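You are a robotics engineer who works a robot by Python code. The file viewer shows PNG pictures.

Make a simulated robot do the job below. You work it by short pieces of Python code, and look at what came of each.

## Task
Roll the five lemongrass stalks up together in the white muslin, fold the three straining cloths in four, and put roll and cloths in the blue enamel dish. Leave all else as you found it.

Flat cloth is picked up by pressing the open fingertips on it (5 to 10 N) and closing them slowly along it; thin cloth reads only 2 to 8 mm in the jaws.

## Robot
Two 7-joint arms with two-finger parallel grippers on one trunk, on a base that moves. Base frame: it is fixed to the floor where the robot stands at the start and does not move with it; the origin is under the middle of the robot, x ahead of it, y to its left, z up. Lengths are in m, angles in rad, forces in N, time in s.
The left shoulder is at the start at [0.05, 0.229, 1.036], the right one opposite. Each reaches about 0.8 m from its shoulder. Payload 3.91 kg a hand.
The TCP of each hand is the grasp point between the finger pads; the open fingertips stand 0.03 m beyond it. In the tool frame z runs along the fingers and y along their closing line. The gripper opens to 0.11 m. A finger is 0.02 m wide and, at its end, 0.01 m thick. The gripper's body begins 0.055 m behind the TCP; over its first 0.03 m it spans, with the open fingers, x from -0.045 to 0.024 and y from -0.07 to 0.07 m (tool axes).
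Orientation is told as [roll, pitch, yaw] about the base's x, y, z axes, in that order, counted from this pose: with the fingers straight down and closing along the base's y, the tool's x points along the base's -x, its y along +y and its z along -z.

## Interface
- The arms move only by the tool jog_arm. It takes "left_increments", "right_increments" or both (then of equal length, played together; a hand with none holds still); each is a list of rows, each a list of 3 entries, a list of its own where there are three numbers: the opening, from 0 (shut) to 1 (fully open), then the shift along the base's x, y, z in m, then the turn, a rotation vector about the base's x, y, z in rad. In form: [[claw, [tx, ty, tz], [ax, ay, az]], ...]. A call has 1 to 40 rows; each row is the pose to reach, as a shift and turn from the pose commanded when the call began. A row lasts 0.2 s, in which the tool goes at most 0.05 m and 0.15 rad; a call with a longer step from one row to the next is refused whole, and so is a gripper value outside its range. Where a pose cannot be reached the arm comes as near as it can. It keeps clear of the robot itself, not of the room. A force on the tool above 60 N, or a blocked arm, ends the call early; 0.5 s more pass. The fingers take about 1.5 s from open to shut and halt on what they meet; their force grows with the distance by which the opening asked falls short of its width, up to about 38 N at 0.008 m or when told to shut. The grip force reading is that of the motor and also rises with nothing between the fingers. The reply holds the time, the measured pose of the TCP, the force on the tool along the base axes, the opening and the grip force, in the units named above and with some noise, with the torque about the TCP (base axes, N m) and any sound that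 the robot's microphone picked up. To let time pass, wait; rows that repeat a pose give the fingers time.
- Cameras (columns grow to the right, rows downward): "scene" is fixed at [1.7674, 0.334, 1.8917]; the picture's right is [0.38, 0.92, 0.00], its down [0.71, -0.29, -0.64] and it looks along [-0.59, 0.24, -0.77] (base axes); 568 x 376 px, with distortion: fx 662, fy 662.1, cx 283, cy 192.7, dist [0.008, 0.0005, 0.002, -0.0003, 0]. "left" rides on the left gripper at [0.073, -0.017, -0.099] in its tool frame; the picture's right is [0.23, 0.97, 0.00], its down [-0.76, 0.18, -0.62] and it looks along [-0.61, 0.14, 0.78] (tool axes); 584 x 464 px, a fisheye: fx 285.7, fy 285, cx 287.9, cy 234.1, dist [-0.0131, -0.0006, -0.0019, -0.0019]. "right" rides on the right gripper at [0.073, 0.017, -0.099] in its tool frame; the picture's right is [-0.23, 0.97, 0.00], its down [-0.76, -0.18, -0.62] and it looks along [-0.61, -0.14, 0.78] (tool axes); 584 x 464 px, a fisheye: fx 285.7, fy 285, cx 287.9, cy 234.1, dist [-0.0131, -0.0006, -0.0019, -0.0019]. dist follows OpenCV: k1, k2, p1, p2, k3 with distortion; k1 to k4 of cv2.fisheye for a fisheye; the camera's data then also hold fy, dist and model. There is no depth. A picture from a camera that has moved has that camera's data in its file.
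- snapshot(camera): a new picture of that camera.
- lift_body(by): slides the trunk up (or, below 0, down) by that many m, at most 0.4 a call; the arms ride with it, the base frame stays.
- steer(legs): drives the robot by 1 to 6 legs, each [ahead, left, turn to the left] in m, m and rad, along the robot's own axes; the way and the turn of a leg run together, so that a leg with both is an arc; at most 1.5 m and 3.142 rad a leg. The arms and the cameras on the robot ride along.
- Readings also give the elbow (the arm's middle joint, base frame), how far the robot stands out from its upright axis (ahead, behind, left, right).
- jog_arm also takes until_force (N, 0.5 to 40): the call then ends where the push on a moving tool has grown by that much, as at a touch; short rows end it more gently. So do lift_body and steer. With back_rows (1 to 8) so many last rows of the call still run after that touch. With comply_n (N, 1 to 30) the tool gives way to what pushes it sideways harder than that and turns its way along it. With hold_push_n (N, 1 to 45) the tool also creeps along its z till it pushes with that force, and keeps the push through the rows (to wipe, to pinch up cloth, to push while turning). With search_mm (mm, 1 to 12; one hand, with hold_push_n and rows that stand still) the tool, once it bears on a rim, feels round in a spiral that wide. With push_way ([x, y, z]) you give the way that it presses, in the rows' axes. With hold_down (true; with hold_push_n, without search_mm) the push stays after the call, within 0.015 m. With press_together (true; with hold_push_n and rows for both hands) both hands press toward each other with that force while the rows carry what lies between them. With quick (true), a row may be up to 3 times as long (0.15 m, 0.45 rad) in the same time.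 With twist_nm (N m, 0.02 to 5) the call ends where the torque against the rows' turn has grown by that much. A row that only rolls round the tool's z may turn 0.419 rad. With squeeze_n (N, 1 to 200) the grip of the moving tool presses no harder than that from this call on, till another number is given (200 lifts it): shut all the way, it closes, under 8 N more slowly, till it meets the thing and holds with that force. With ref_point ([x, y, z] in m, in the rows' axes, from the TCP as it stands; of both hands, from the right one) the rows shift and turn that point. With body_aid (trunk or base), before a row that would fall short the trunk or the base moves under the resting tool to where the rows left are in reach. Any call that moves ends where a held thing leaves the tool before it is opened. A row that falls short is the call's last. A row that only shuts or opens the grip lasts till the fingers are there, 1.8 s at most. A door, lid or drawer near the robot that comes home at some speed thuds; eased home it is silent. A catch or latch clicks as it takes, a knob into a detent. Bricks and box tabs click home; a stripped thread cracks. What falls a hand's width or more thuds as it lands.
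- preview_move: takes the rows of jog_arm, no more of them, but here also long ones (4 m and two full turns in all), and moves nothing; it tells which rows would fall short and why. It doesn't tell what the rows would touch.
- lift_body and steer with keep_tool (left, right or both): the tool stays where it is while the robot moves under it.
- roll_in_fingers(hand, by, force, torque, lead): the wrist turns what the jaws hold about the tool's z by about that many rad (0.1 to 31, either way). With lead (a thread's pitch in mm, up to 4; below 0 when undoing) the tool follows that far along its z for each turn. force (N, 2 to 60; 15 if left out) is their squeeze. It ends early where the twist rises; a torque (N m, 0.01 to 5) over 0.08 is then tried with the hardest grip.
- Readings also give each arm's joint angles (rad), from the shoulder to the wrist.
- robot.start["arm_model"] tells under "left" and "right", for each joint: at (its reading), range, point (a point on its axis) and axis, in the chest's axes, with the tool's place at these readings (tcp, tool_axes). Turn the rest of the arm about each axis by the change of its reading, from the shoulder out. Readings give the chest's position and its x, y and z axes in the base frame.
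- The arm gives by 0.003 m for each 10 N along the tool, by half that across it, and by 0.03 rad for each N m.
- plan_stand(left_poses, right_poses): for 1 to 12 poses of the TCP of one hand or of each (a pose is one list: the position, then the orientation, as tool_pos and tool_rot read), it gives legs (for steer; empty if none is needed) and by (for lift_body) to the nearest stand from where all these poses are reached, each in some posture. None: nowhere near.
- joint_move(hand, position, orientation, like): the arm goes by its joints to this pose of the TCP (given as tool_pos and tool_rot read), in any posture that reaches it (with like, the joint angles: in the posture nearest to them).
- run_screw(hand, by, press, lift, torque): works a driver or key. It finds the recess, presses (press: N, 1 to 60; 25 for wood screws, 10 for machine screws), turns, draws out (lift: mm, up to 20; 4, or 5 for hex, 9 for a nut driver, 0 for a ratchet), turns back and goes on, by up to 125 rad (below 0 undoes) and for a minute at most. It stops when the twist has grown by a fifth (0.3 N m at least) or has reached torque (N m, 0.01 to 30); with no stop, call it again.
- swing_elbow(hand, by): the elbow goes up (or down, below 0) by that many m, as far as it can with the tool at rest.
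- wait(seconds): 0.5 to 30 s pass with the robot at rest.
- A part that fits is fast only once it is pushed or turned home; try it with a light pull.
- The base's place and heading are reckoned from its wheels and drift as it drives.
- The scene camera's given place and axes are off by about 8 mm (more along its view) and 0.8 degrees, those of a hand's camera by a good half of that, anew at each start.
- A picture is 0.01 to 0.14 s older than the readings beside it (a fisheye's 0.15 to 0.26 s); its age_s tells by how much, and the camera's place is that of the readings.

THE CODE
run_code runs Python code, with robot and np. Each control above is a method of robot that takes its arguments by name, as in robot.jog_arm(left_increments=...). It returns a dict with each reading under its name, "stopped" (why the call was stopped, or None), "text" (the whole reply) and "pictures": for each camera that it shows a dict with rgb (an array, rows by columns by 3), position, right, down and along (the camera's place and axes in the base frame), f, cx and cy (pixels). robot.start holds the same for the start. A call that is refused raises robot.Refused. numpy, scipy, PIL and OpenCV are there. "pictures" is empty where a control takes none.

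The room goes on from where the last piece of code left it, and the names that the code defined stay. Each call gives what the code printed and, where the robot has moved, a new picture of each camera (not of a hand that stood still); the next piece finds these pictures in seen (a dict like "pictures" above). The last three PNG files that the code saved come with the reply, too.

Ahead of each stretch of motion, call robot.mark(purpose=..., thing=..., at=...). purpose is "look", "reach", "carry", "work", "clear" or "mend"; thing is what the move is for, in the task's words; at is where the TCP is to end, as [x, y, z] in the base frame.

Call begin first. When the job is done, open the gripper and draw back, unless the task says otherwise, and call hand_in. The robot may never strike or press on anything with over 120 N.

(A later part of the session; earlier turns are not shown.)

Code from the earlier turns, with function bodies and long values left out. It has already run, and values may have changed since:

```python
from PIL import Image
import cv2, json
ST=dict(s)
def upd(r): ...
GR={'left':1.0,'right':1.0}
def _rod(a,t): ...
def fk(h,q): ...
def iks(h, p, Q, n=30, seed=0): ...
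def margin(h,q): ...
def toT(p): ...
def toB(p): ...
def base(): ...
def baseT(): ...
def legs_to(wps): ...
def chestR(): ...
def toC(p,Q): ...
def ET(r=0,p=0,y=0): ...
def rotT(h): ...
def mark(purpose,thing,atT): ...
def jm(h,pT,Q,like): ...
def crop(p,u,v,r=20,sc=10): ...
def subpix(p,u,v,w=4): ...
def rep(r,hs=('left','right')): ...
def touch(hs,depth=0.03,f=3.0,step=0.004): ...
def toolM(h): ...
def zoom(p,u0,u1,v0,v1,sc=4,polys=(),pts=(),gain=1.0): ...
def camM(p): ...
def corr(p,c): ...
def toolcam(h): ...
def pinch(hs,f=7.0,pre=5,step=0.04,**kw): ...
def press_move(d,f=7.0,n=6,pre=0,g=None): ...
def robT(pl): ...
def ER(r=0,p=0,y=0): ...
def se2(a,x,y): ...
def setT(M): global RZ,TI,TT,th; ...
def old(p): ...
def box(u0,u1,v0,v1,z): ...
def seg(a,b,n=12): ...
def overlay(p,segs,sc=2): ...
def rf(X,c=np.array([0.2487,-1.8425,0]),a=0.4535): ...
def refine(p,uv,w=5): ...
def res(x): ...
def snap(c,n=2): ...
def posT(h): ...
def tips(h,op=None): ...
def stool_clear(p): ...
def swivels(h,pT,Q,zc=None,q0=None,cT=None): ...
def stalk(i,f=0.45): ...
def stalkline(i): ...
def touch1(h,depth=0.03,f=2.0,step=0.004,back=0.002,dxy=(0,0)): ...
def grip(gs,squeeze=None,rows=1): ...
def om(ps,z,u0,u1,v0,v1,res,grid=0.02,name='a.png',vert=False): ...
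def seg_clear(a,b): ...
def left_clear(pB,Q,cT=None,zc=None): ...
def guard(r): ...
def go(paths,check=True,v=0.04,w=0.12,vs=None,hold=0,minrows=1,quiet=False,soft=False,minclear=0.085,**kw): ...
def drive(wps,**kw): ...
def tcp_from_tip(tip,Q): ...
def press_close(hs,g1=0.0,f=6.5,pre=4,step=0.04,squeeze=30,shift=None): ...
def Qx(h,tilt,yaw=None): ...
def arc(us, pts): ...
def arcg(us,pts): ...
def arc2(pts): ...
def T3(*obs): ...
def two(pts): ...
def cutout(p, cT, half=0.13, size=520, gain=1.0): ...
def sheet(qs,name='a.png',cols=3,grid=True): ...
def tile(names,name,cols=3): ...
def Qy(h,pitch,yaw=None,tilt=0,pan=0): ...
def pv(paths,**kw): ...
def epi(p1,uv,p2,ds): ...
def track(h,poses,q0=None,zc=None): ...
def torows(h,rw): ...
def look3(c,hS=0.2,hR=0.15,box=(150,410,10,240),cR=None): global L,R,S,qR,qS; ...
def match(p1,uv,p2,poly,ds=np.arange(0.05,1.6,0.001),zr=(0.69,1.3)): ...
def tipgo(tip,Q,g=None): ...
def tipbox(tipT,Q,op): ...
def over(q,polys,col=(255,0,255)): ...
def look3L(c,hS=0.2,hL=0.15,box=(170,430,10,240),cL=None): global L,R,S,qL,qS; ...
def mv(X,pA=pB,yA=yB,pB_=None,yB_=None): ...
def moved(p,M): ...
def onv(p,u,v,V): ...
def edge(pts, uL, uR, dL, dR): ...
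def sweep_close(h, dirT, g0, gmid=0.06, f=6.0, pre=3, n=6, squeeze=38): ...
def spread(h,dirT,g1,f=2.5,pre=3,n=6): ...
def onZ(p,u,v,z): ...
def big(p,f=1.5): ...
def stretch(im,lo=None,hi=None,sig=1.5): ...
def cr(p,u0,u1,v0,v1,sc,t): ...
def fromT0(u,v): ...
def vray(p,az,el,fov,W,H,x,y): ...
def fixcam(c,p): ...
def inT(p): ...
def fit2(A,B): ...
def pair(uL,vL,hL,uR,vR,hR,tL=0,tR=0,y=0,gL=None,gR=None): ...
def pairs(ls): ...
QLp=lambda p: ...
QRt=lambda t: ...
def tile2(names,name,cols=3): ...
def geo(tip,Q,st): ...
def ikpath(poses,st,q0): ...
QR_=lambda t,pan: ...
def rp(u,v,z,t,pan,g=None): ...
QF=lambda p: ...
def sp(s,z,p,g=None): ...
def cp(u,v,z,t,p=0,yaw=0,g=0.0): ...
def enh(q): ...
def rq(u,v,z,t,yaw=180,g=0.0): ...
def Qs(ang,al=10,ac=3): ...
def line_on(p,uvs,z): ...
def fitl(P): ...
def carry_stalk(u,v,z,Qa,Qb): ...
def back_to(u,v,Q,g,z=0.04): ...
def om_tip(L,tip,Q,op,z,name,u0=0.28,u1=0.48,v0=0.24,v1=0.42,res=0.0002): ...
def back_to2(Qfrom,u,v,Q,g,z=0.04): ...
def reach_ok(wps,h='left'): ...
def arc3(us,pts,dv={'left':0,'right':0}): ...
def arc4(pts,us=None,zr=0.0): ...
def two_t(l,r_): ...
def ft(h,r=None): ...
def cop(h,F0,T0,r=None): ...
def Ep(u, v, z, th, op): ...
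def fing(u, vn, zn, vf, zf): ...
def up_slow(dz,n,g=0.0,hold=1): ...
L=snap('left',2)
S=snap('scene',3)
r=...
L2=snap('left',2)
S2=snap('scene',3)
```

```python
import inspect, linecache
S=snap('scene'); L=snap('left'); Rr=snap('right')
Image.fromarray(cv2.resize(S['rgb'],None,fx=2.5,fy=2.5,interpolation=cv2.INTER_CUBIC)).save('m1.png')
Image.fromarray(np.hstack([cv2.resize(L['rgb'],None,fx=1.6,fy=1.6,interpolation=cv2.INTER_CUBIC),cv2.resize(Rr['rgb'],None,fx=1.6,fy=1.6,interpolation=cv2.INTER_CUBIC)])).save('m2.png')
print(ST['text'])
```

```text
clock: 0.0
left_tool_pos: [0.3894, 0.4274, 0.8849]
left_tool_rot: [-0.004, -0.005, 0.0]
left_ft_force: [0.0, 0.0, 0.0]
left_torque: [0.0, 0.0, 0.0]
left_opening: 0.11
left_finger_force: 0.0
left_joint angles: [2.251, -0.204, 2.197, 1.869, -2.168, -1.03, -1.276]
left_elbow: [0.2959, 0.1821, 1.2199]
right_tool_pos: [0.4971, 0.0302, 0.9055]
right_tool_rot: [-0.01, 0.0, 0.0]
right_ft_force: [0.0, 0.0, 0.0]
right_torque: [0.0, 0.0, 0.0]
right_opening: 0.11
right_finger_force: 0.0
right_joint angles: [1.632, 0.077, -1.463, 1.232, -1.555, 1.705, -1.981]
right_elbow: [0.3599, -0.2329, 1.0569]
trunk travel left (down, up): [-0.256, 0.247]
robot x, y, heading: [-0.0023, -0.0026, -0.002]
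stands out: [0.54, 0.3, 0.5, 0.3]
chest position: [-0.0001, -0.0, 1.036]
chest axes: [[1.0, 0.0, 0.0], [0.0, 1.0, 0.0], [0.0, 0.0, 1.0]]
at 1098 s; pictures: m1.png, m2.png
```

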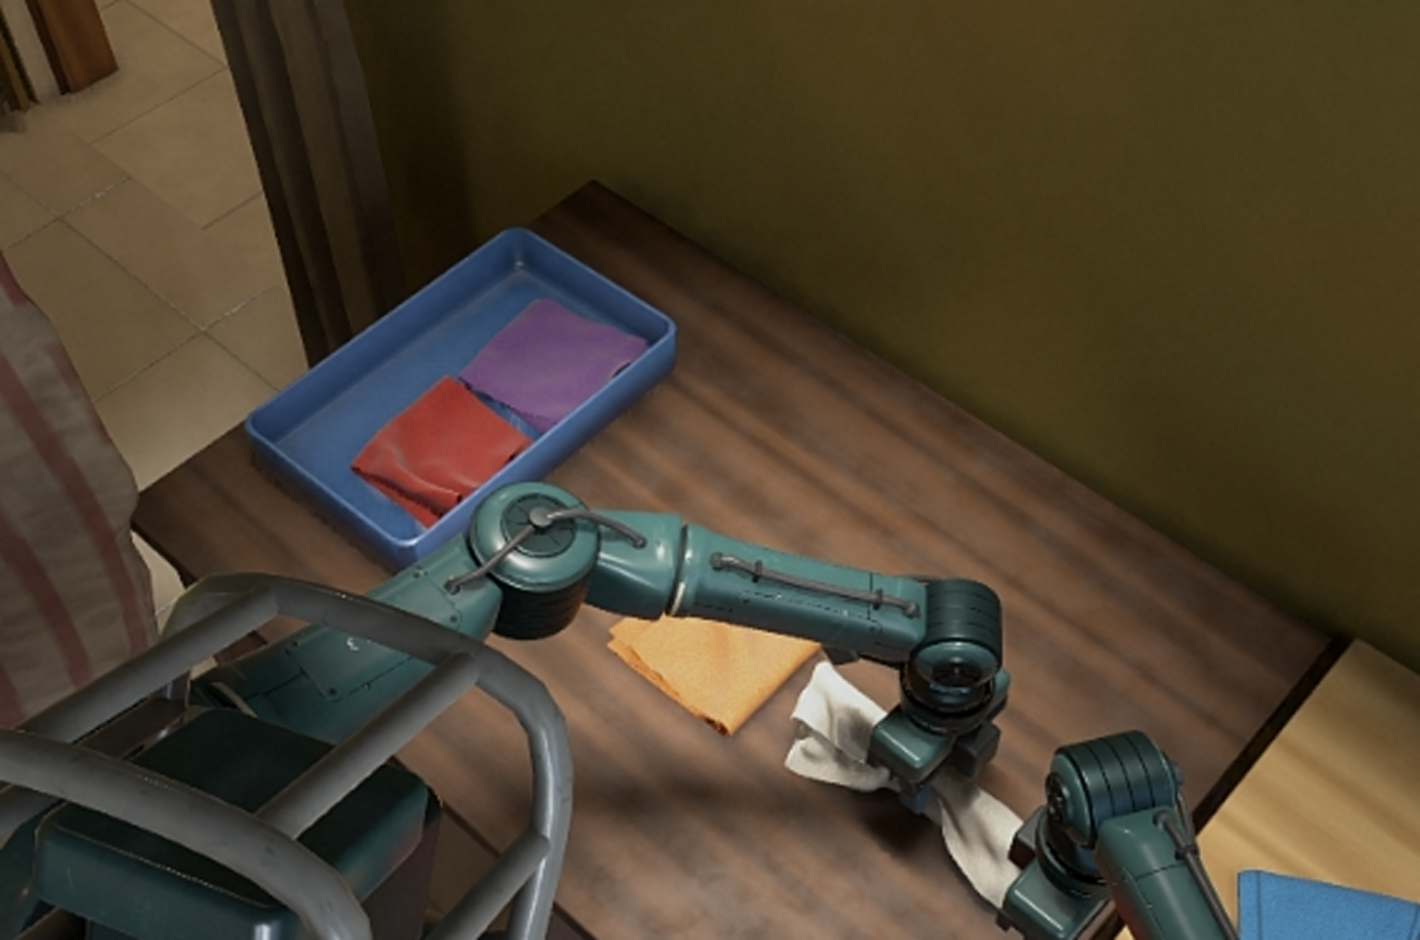

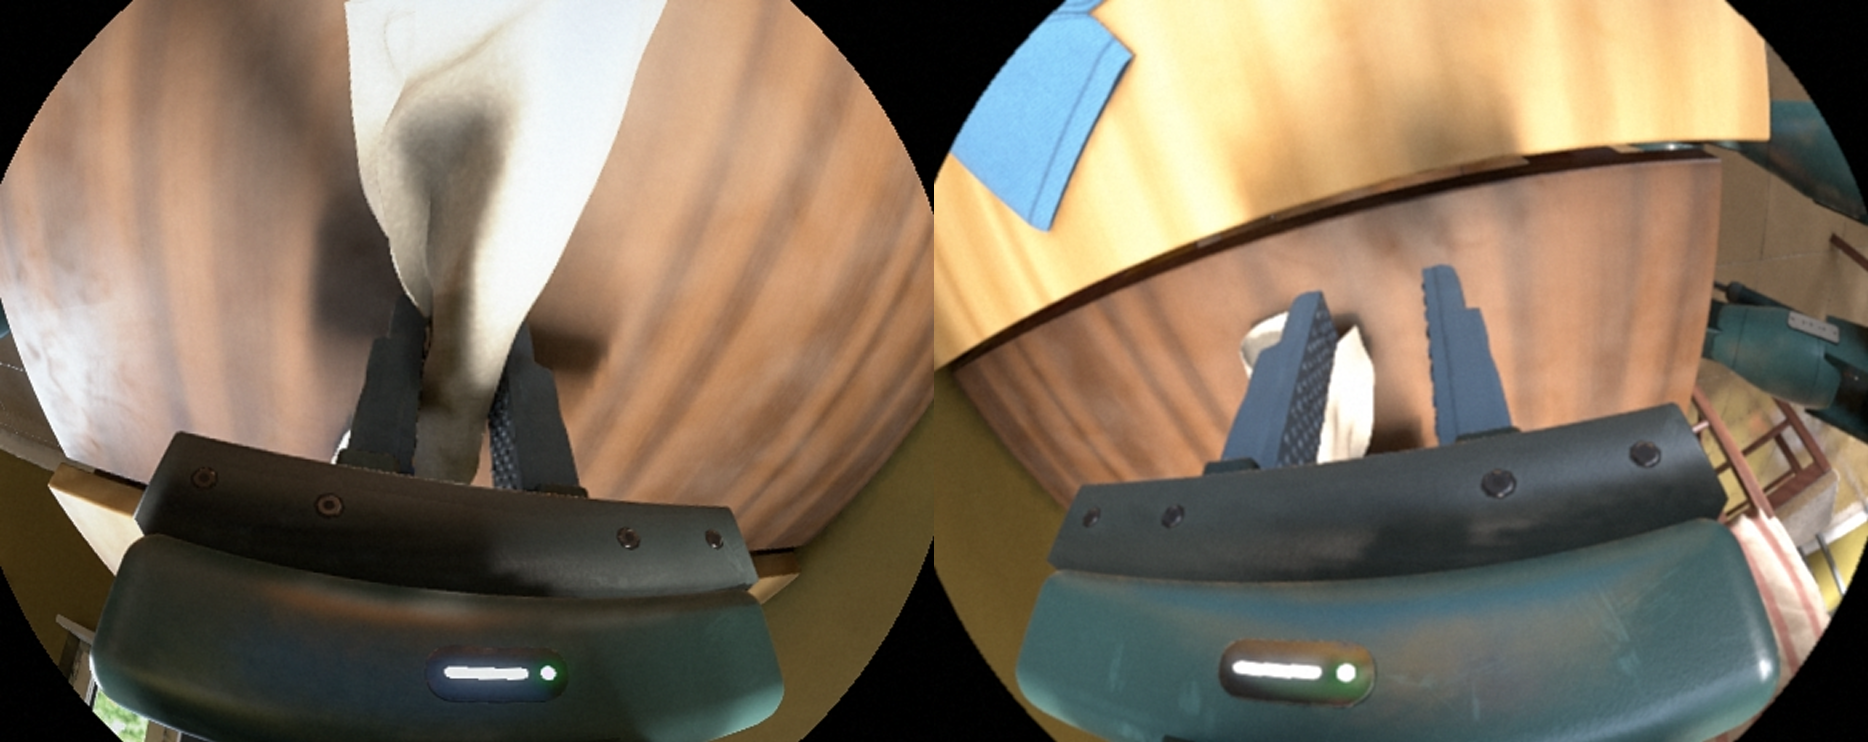

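```python
mark('carry','muslin roll',[0.7363,0.2581,0.7584])
r=up_slow(0.012,7,hold=3)
S2=snap('scene',4); L2=snap('left')
Image.fromarray(np.hstack([zoom(S,290,450,230,376,5),zoom(S2,290,450,230,376,5)])).save('m1.png')
Image.fromarray(np.hstack([cv2.resize(L['rgb'],None,fx=1.6,fy=1.6,interpolation=cv2.INTER_CUBIC),cv2.resize(L2['rgb'],None,fx=1.6,fy=1.6,interpolation=cv2.INTER_CUBIC)])).save('m2.png')
```

```text
t=1100.5 stopped=None
  left [0.737  0.2585 0.7586] [ 0.1  0.1 -0. ] F [-0.3, -0.3, -1.6] open 0.0143 gf 11.1
  # stops so far: 2
   T [-0.019 -0.06   0.04 ] [-0.29, -0.3, -1.67]
at 1101 s; pictures: scene, left, m1.png, m2.png
```

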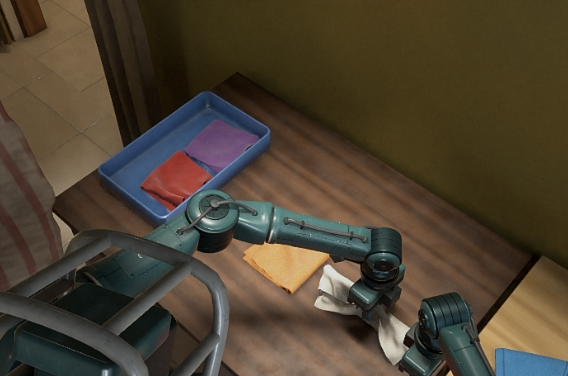

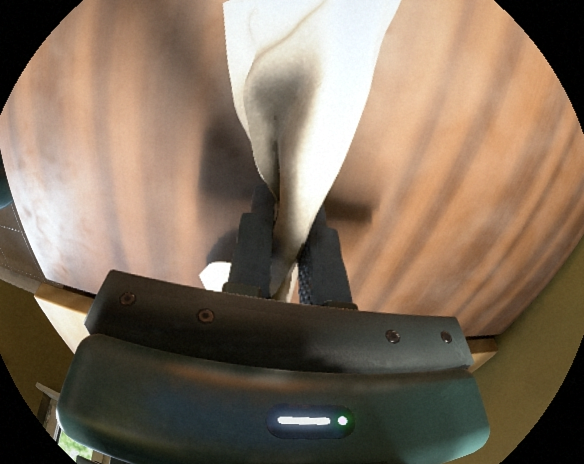

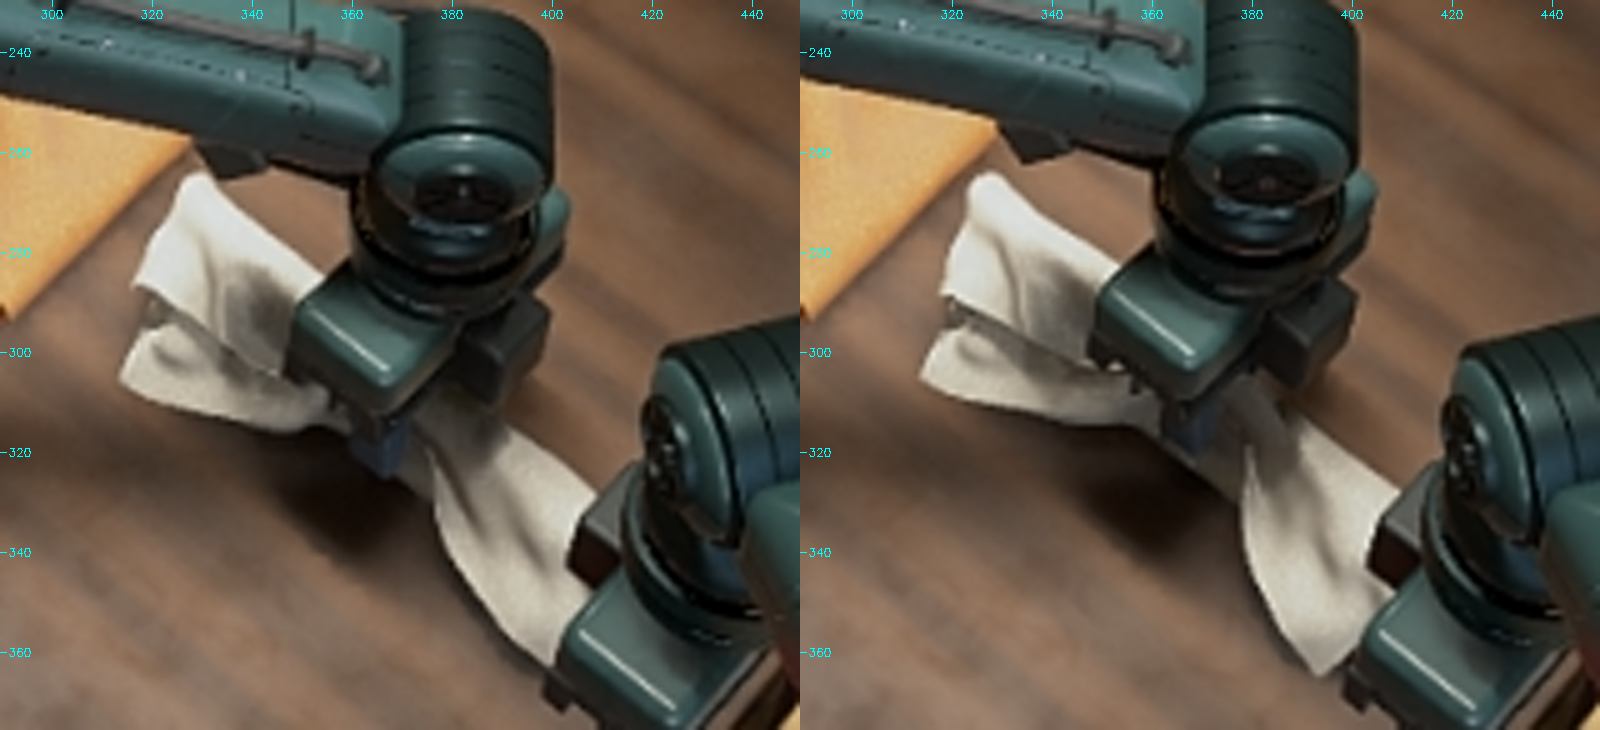

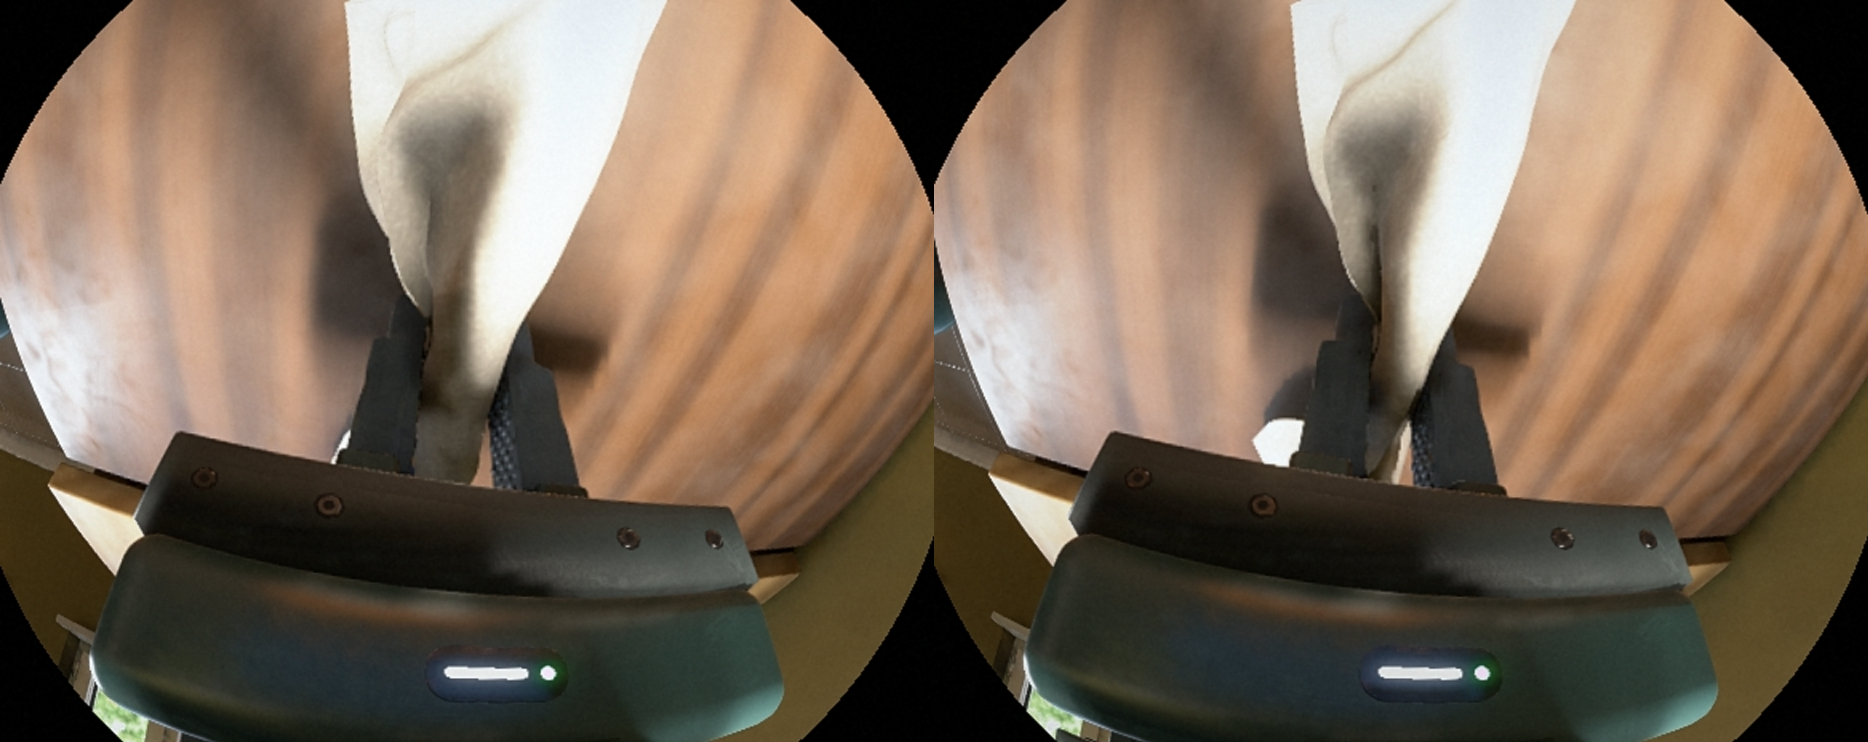

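```python
r=up_slow(0.014,7,hold=3)
S3=snap('scene',4); L3=snap('left')
Image.fromarray(np.hstack([zoom(S2,290,450,230,376,5),zoom(S3,290,450,230,376,5)])).save('m1.png')
Image.fromarray(np.hstack([cv2.resize(L2['rgb'],None,fx=1.6,fy=1.6,interpolation=cv2.INTER_CUBIC),cv2.resize(L3['rgb'],None,fx=1.6,fy=1.6,interpolation=cv2.INTER_CUBIC)])).save('m2.png')
```

```text
t=1102.9 stopped=None
  left [0.7367 0.2581 0.7724] [ 0.1  0.1 -0. ] F [-0.4, 0.0, -2.2] open 0.0143 gf 10.9
  # stops so far: 2
   T [-0.035 -0.049  0.04 ] [-0.42, -0.03, -2.19]
at 1103 s; pictures: scene, left, m1.png, m2.png
```

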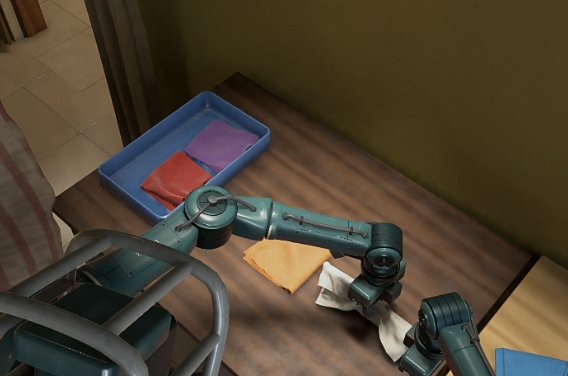

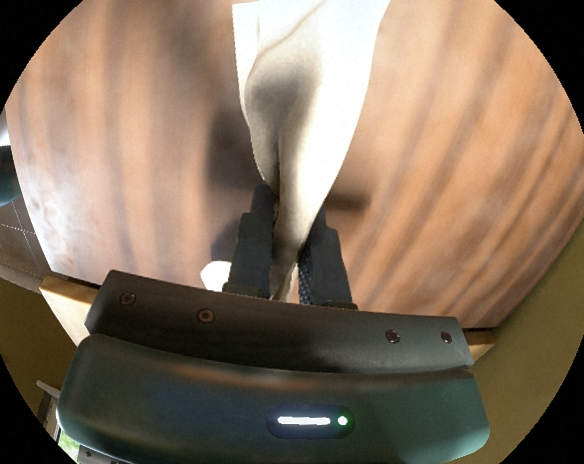

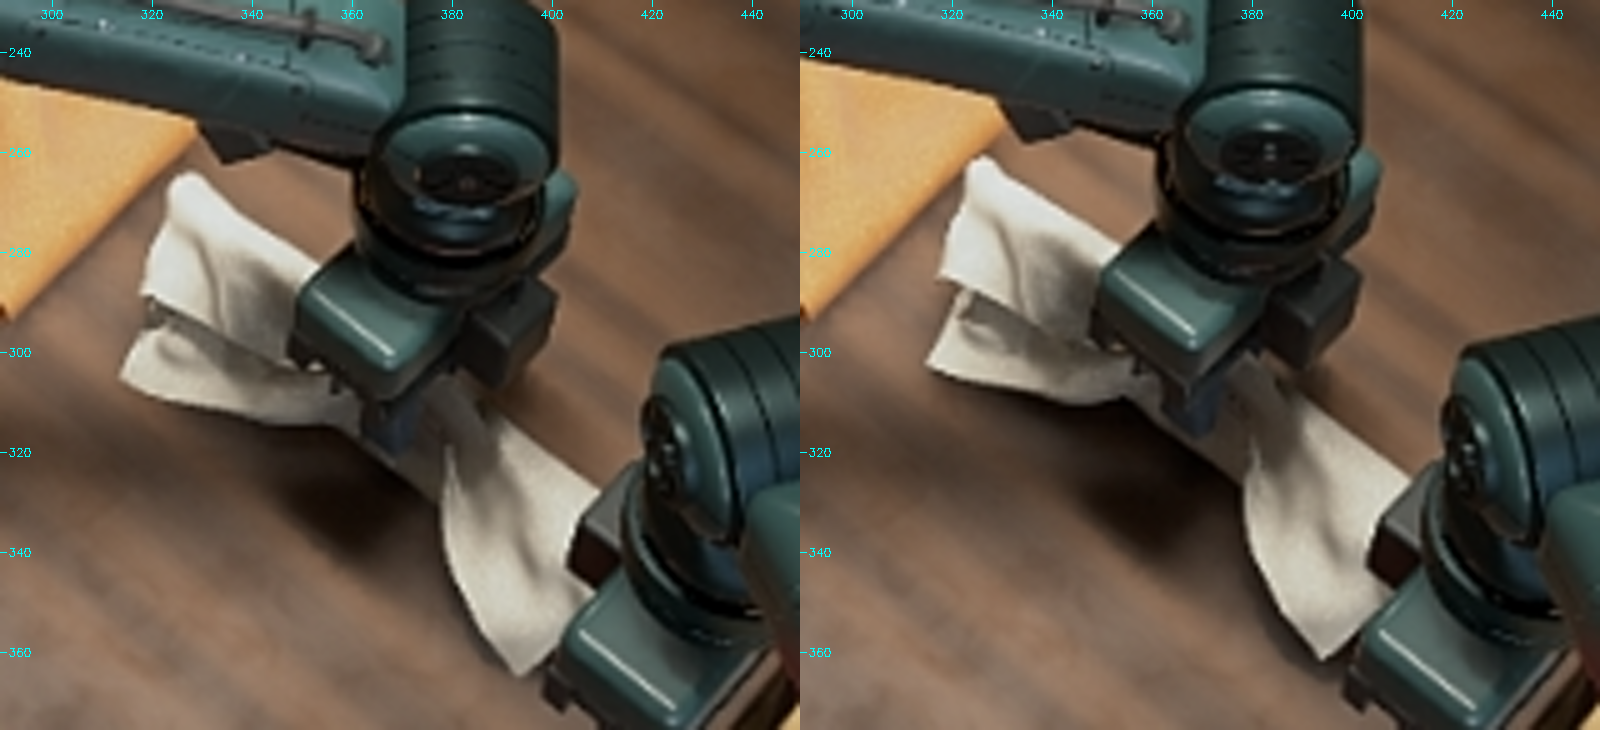

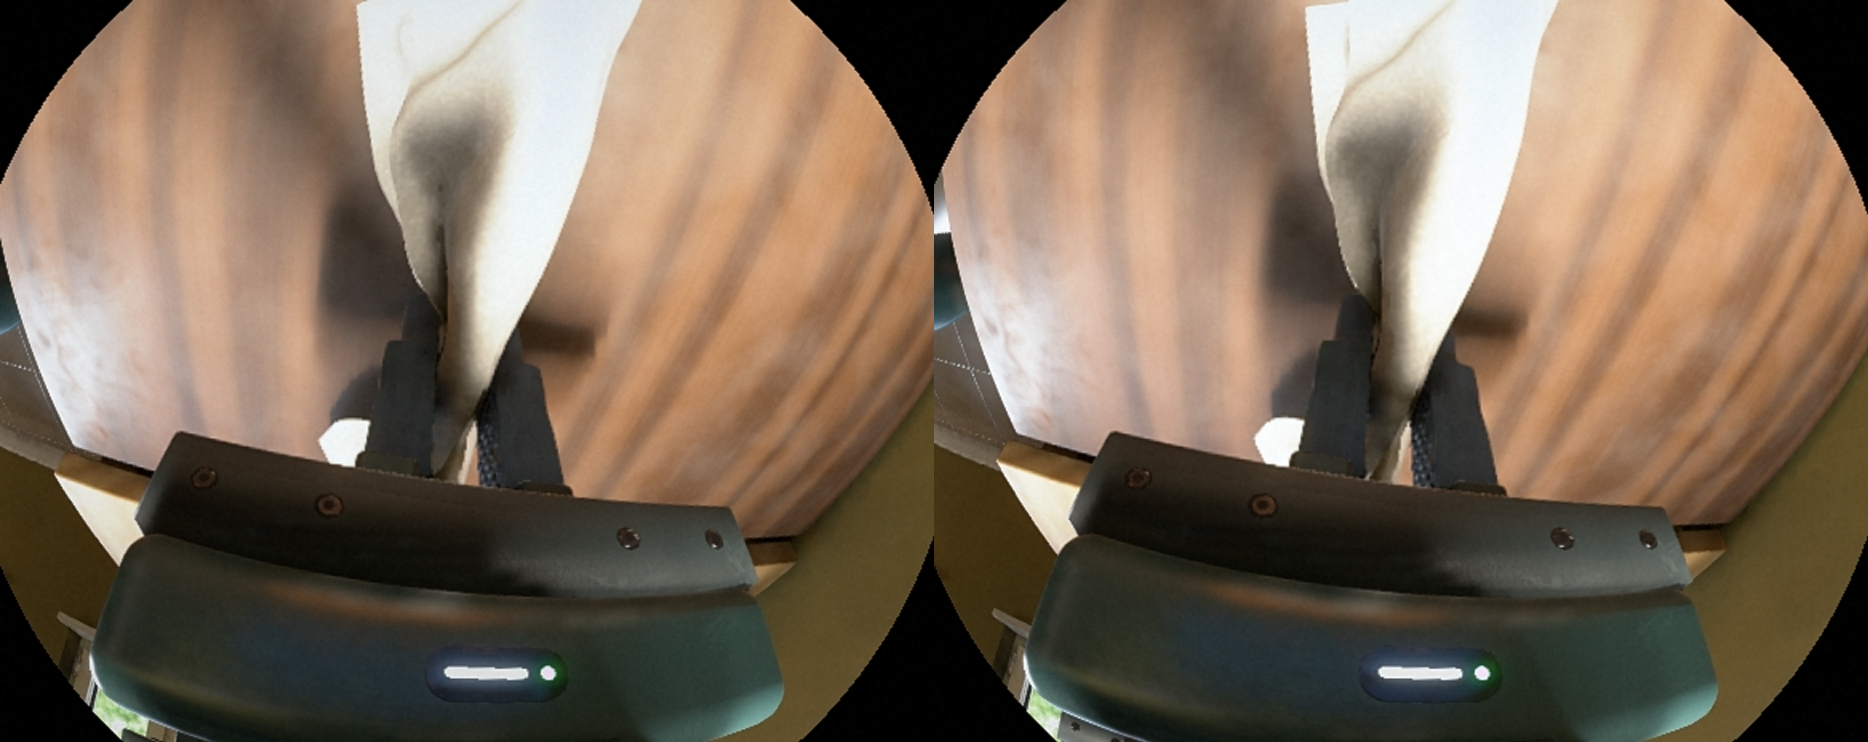

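```python
R3=snap('right',3)
im=np.hstack([zoom(Rr,130,350,140,310,4),zoom(R3,130,350,140,310,4)])
Image.fromarray(im).save('m1.png')
print(posT('right'),rotT('right'))
print(toT(np.array(R3['position'])))
Image.fromarray(zoom(S3,300,430,245,376,9,gain=1.5)).save('m2.png')
```

```text
[0.8998 0.1907 0.8133] [  0.1146   0.     179.9482]
[0.9714 0.1676 0.91  ]
at 1103 s; pictures: m1.png, m2.png
```

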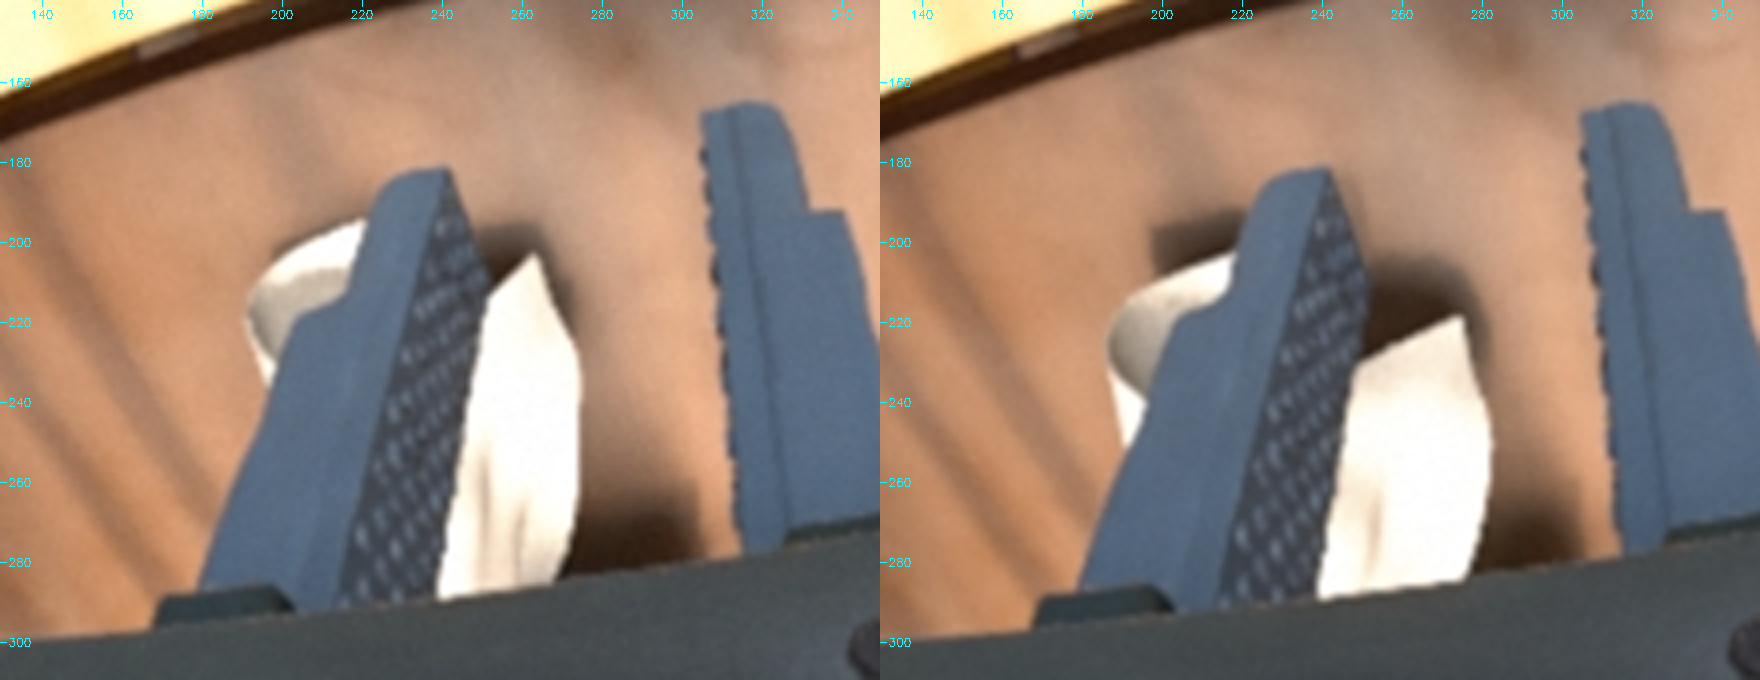

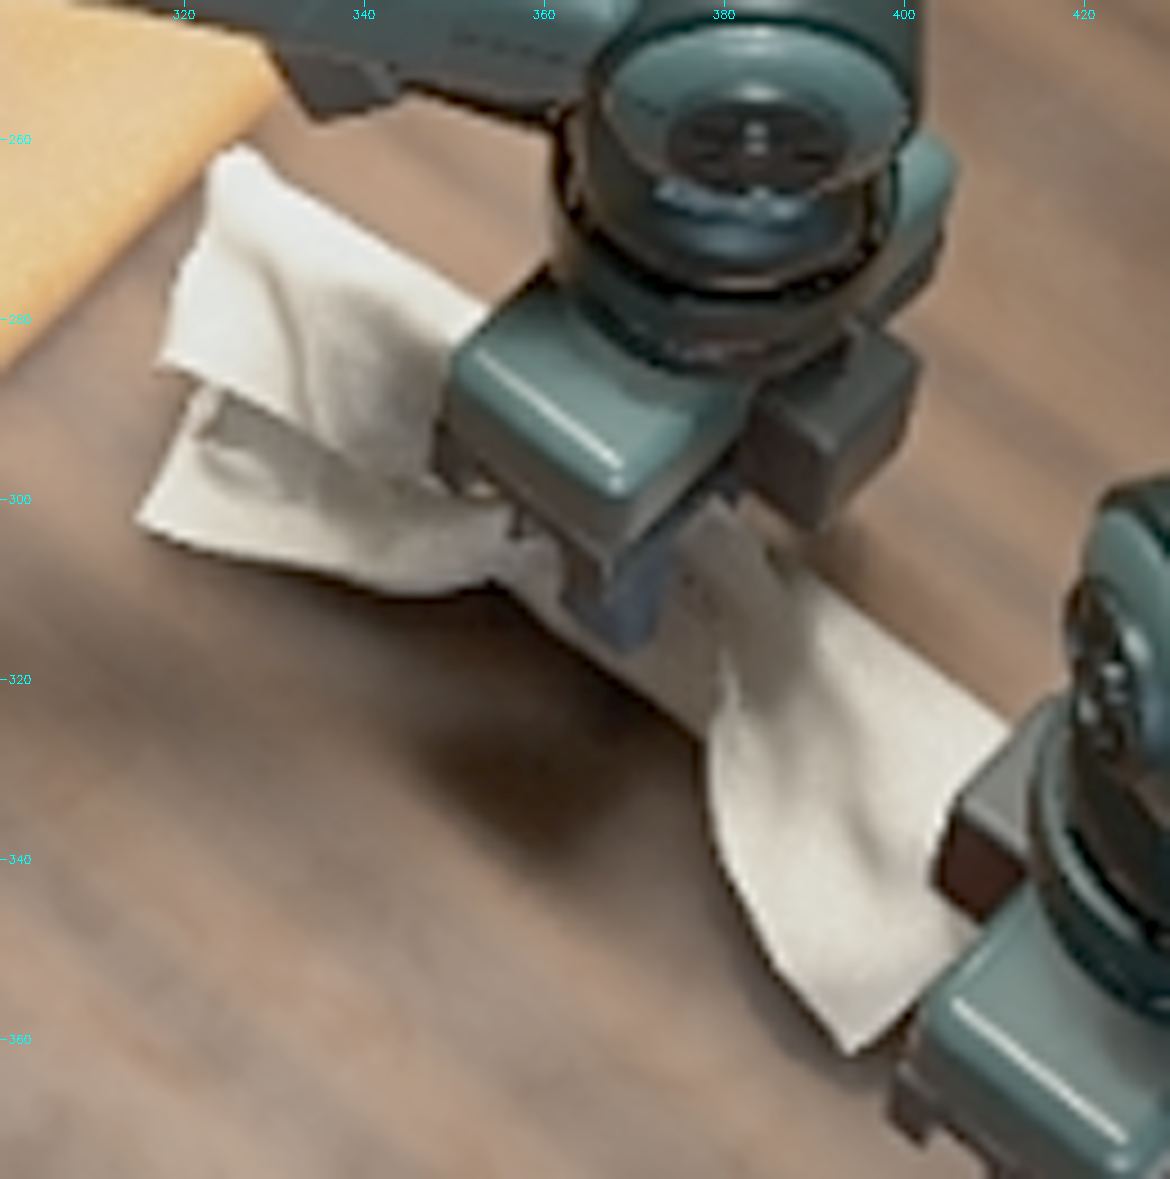

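```python
print(ST['chest position'])
mark('carry','muslin roll',[0.737,0.258,0.7724])
r=upd(robot.lift_body(by=round(1.137-ST['chest position'][2],3),keep_tool='left')); rep(r); guard(r)
print(ST['chest position'])
L4=snap('left'); S4=snap('scene',4)
Image.fromarray(np.hstack([zoom(S3,290,450,230,376,5),zoom(S4,290,450,230,376,5)])).save('m1.png')
Image.fromarray(np.hstack([zoom(L3,180,420,0,320,3),zoom(L4,180,420,0,320,3)])).save('m2.png')
```

```text
[1.1501, 0.2055, 1.0542]
t=1104.8 stopped=None
  left [0.7363 0.2582 0.771 ] [ 0.   0.2 -0.1] F [-0.7, -0.4, -2.2] open 0.0143 gf 10.8
  right [0.8999 0.191  0.8957] [  0.1   0.  179.9] F [0.8, 0.0, 0.2] open 0.0314 gf 0.0
  # stops so far: 2
[1.1499, 0.2054, 1.1376]
at 1105 s; pictures: scene, right, m1.png, m2.png
```

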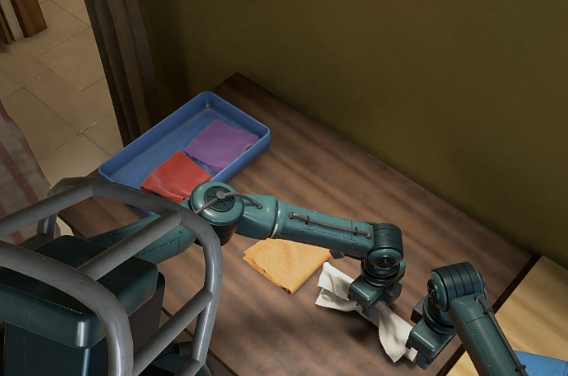

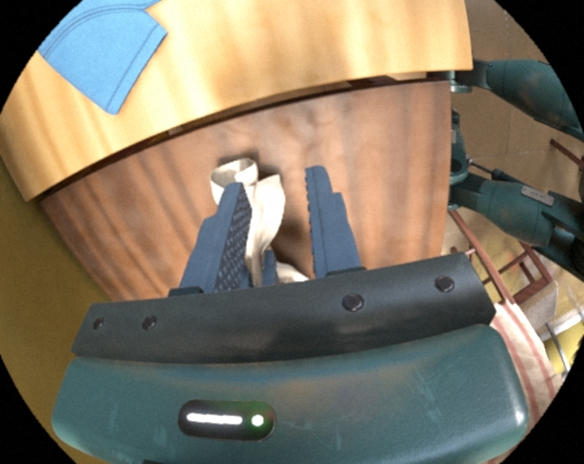

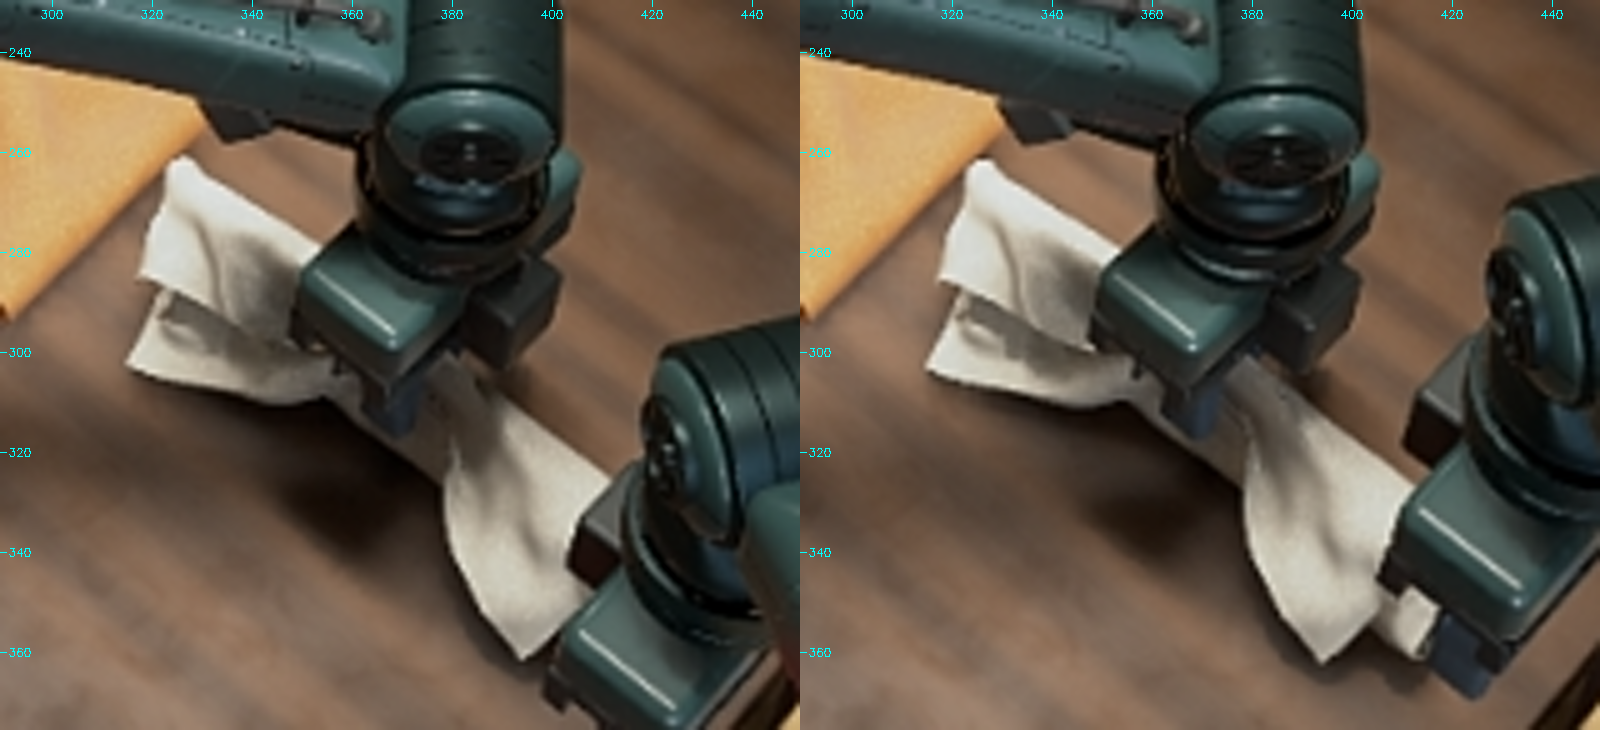

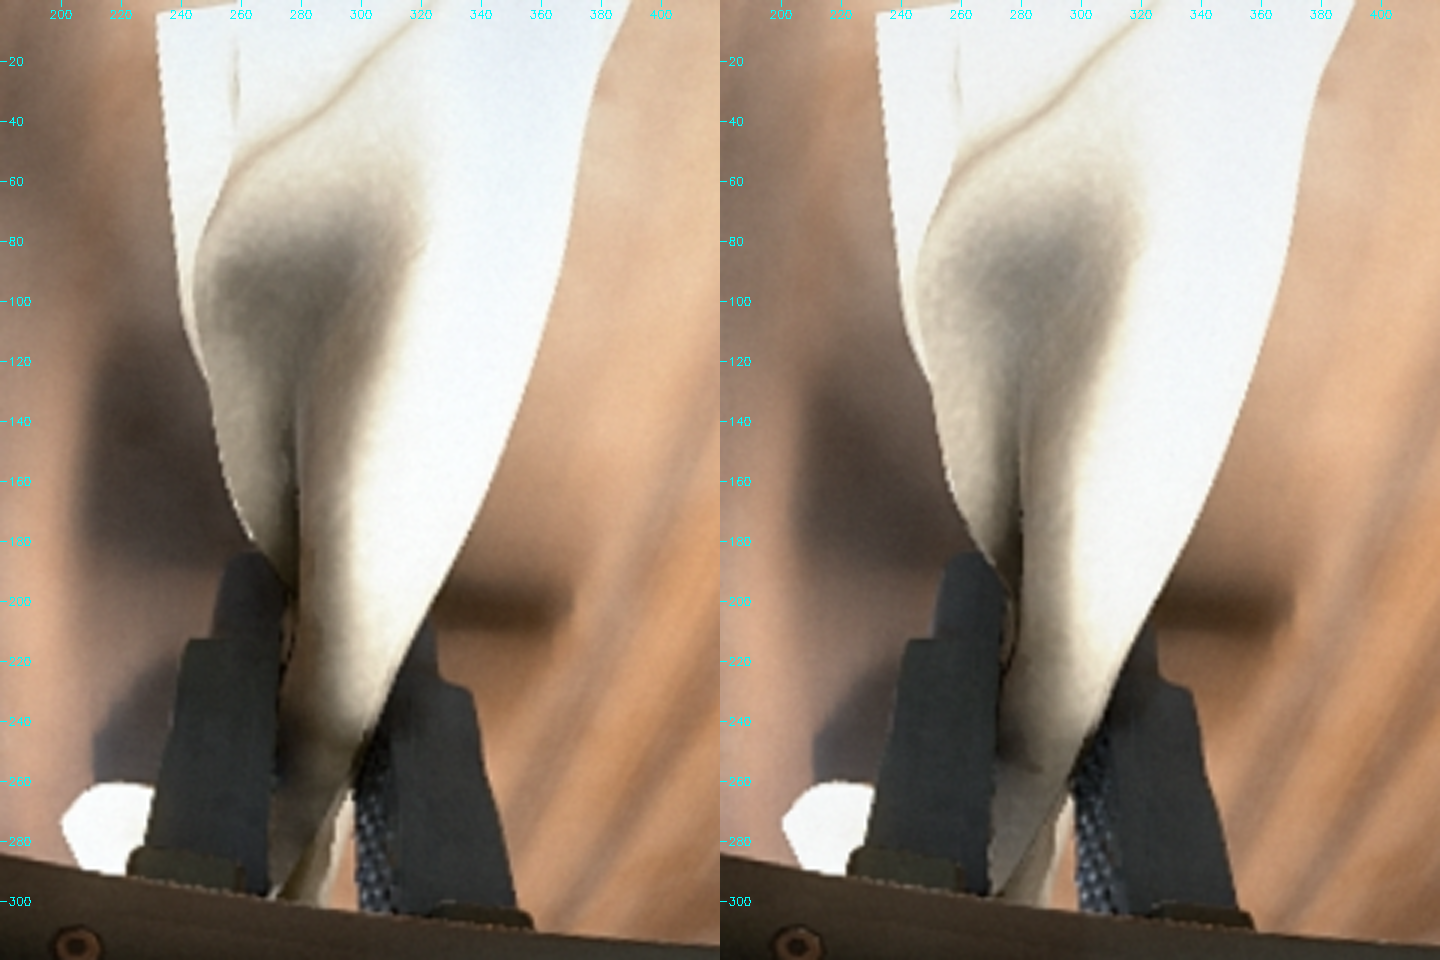

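```python
keys=sorted([k for k in linecache.cache if k.startswith('code')],key=lambda s:int(''.join(c for c in s if c.isdigit()) or 0))
print(len(keys),keys[-3:])
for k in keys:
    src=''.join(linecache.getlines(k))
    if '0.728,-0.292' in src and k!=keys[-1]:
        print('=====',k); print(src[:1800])
R4=snap('right',3)
Image.fromarray(zoom(R4,170,350,130,310,6)).save('m1.png')
Image.fromarray(cv2.resize(R4['rgb'],None,fx=2.2,fy=2.2,interpolation=cv2.INTER_CUBIC)).save('m2.png')
```

```text
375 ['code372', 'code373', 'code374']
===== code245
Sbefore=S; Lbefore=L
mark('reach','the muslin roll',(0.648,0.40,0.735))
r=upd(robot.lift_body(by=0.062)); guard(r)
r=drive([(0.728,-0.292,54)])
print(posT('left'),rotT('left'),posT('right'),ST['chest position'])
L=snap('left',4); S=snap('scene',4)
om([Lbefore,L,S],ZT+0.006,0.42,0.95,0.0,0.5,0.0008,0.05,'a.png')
at 1105 s; pictures: m1.png, m2.png
```

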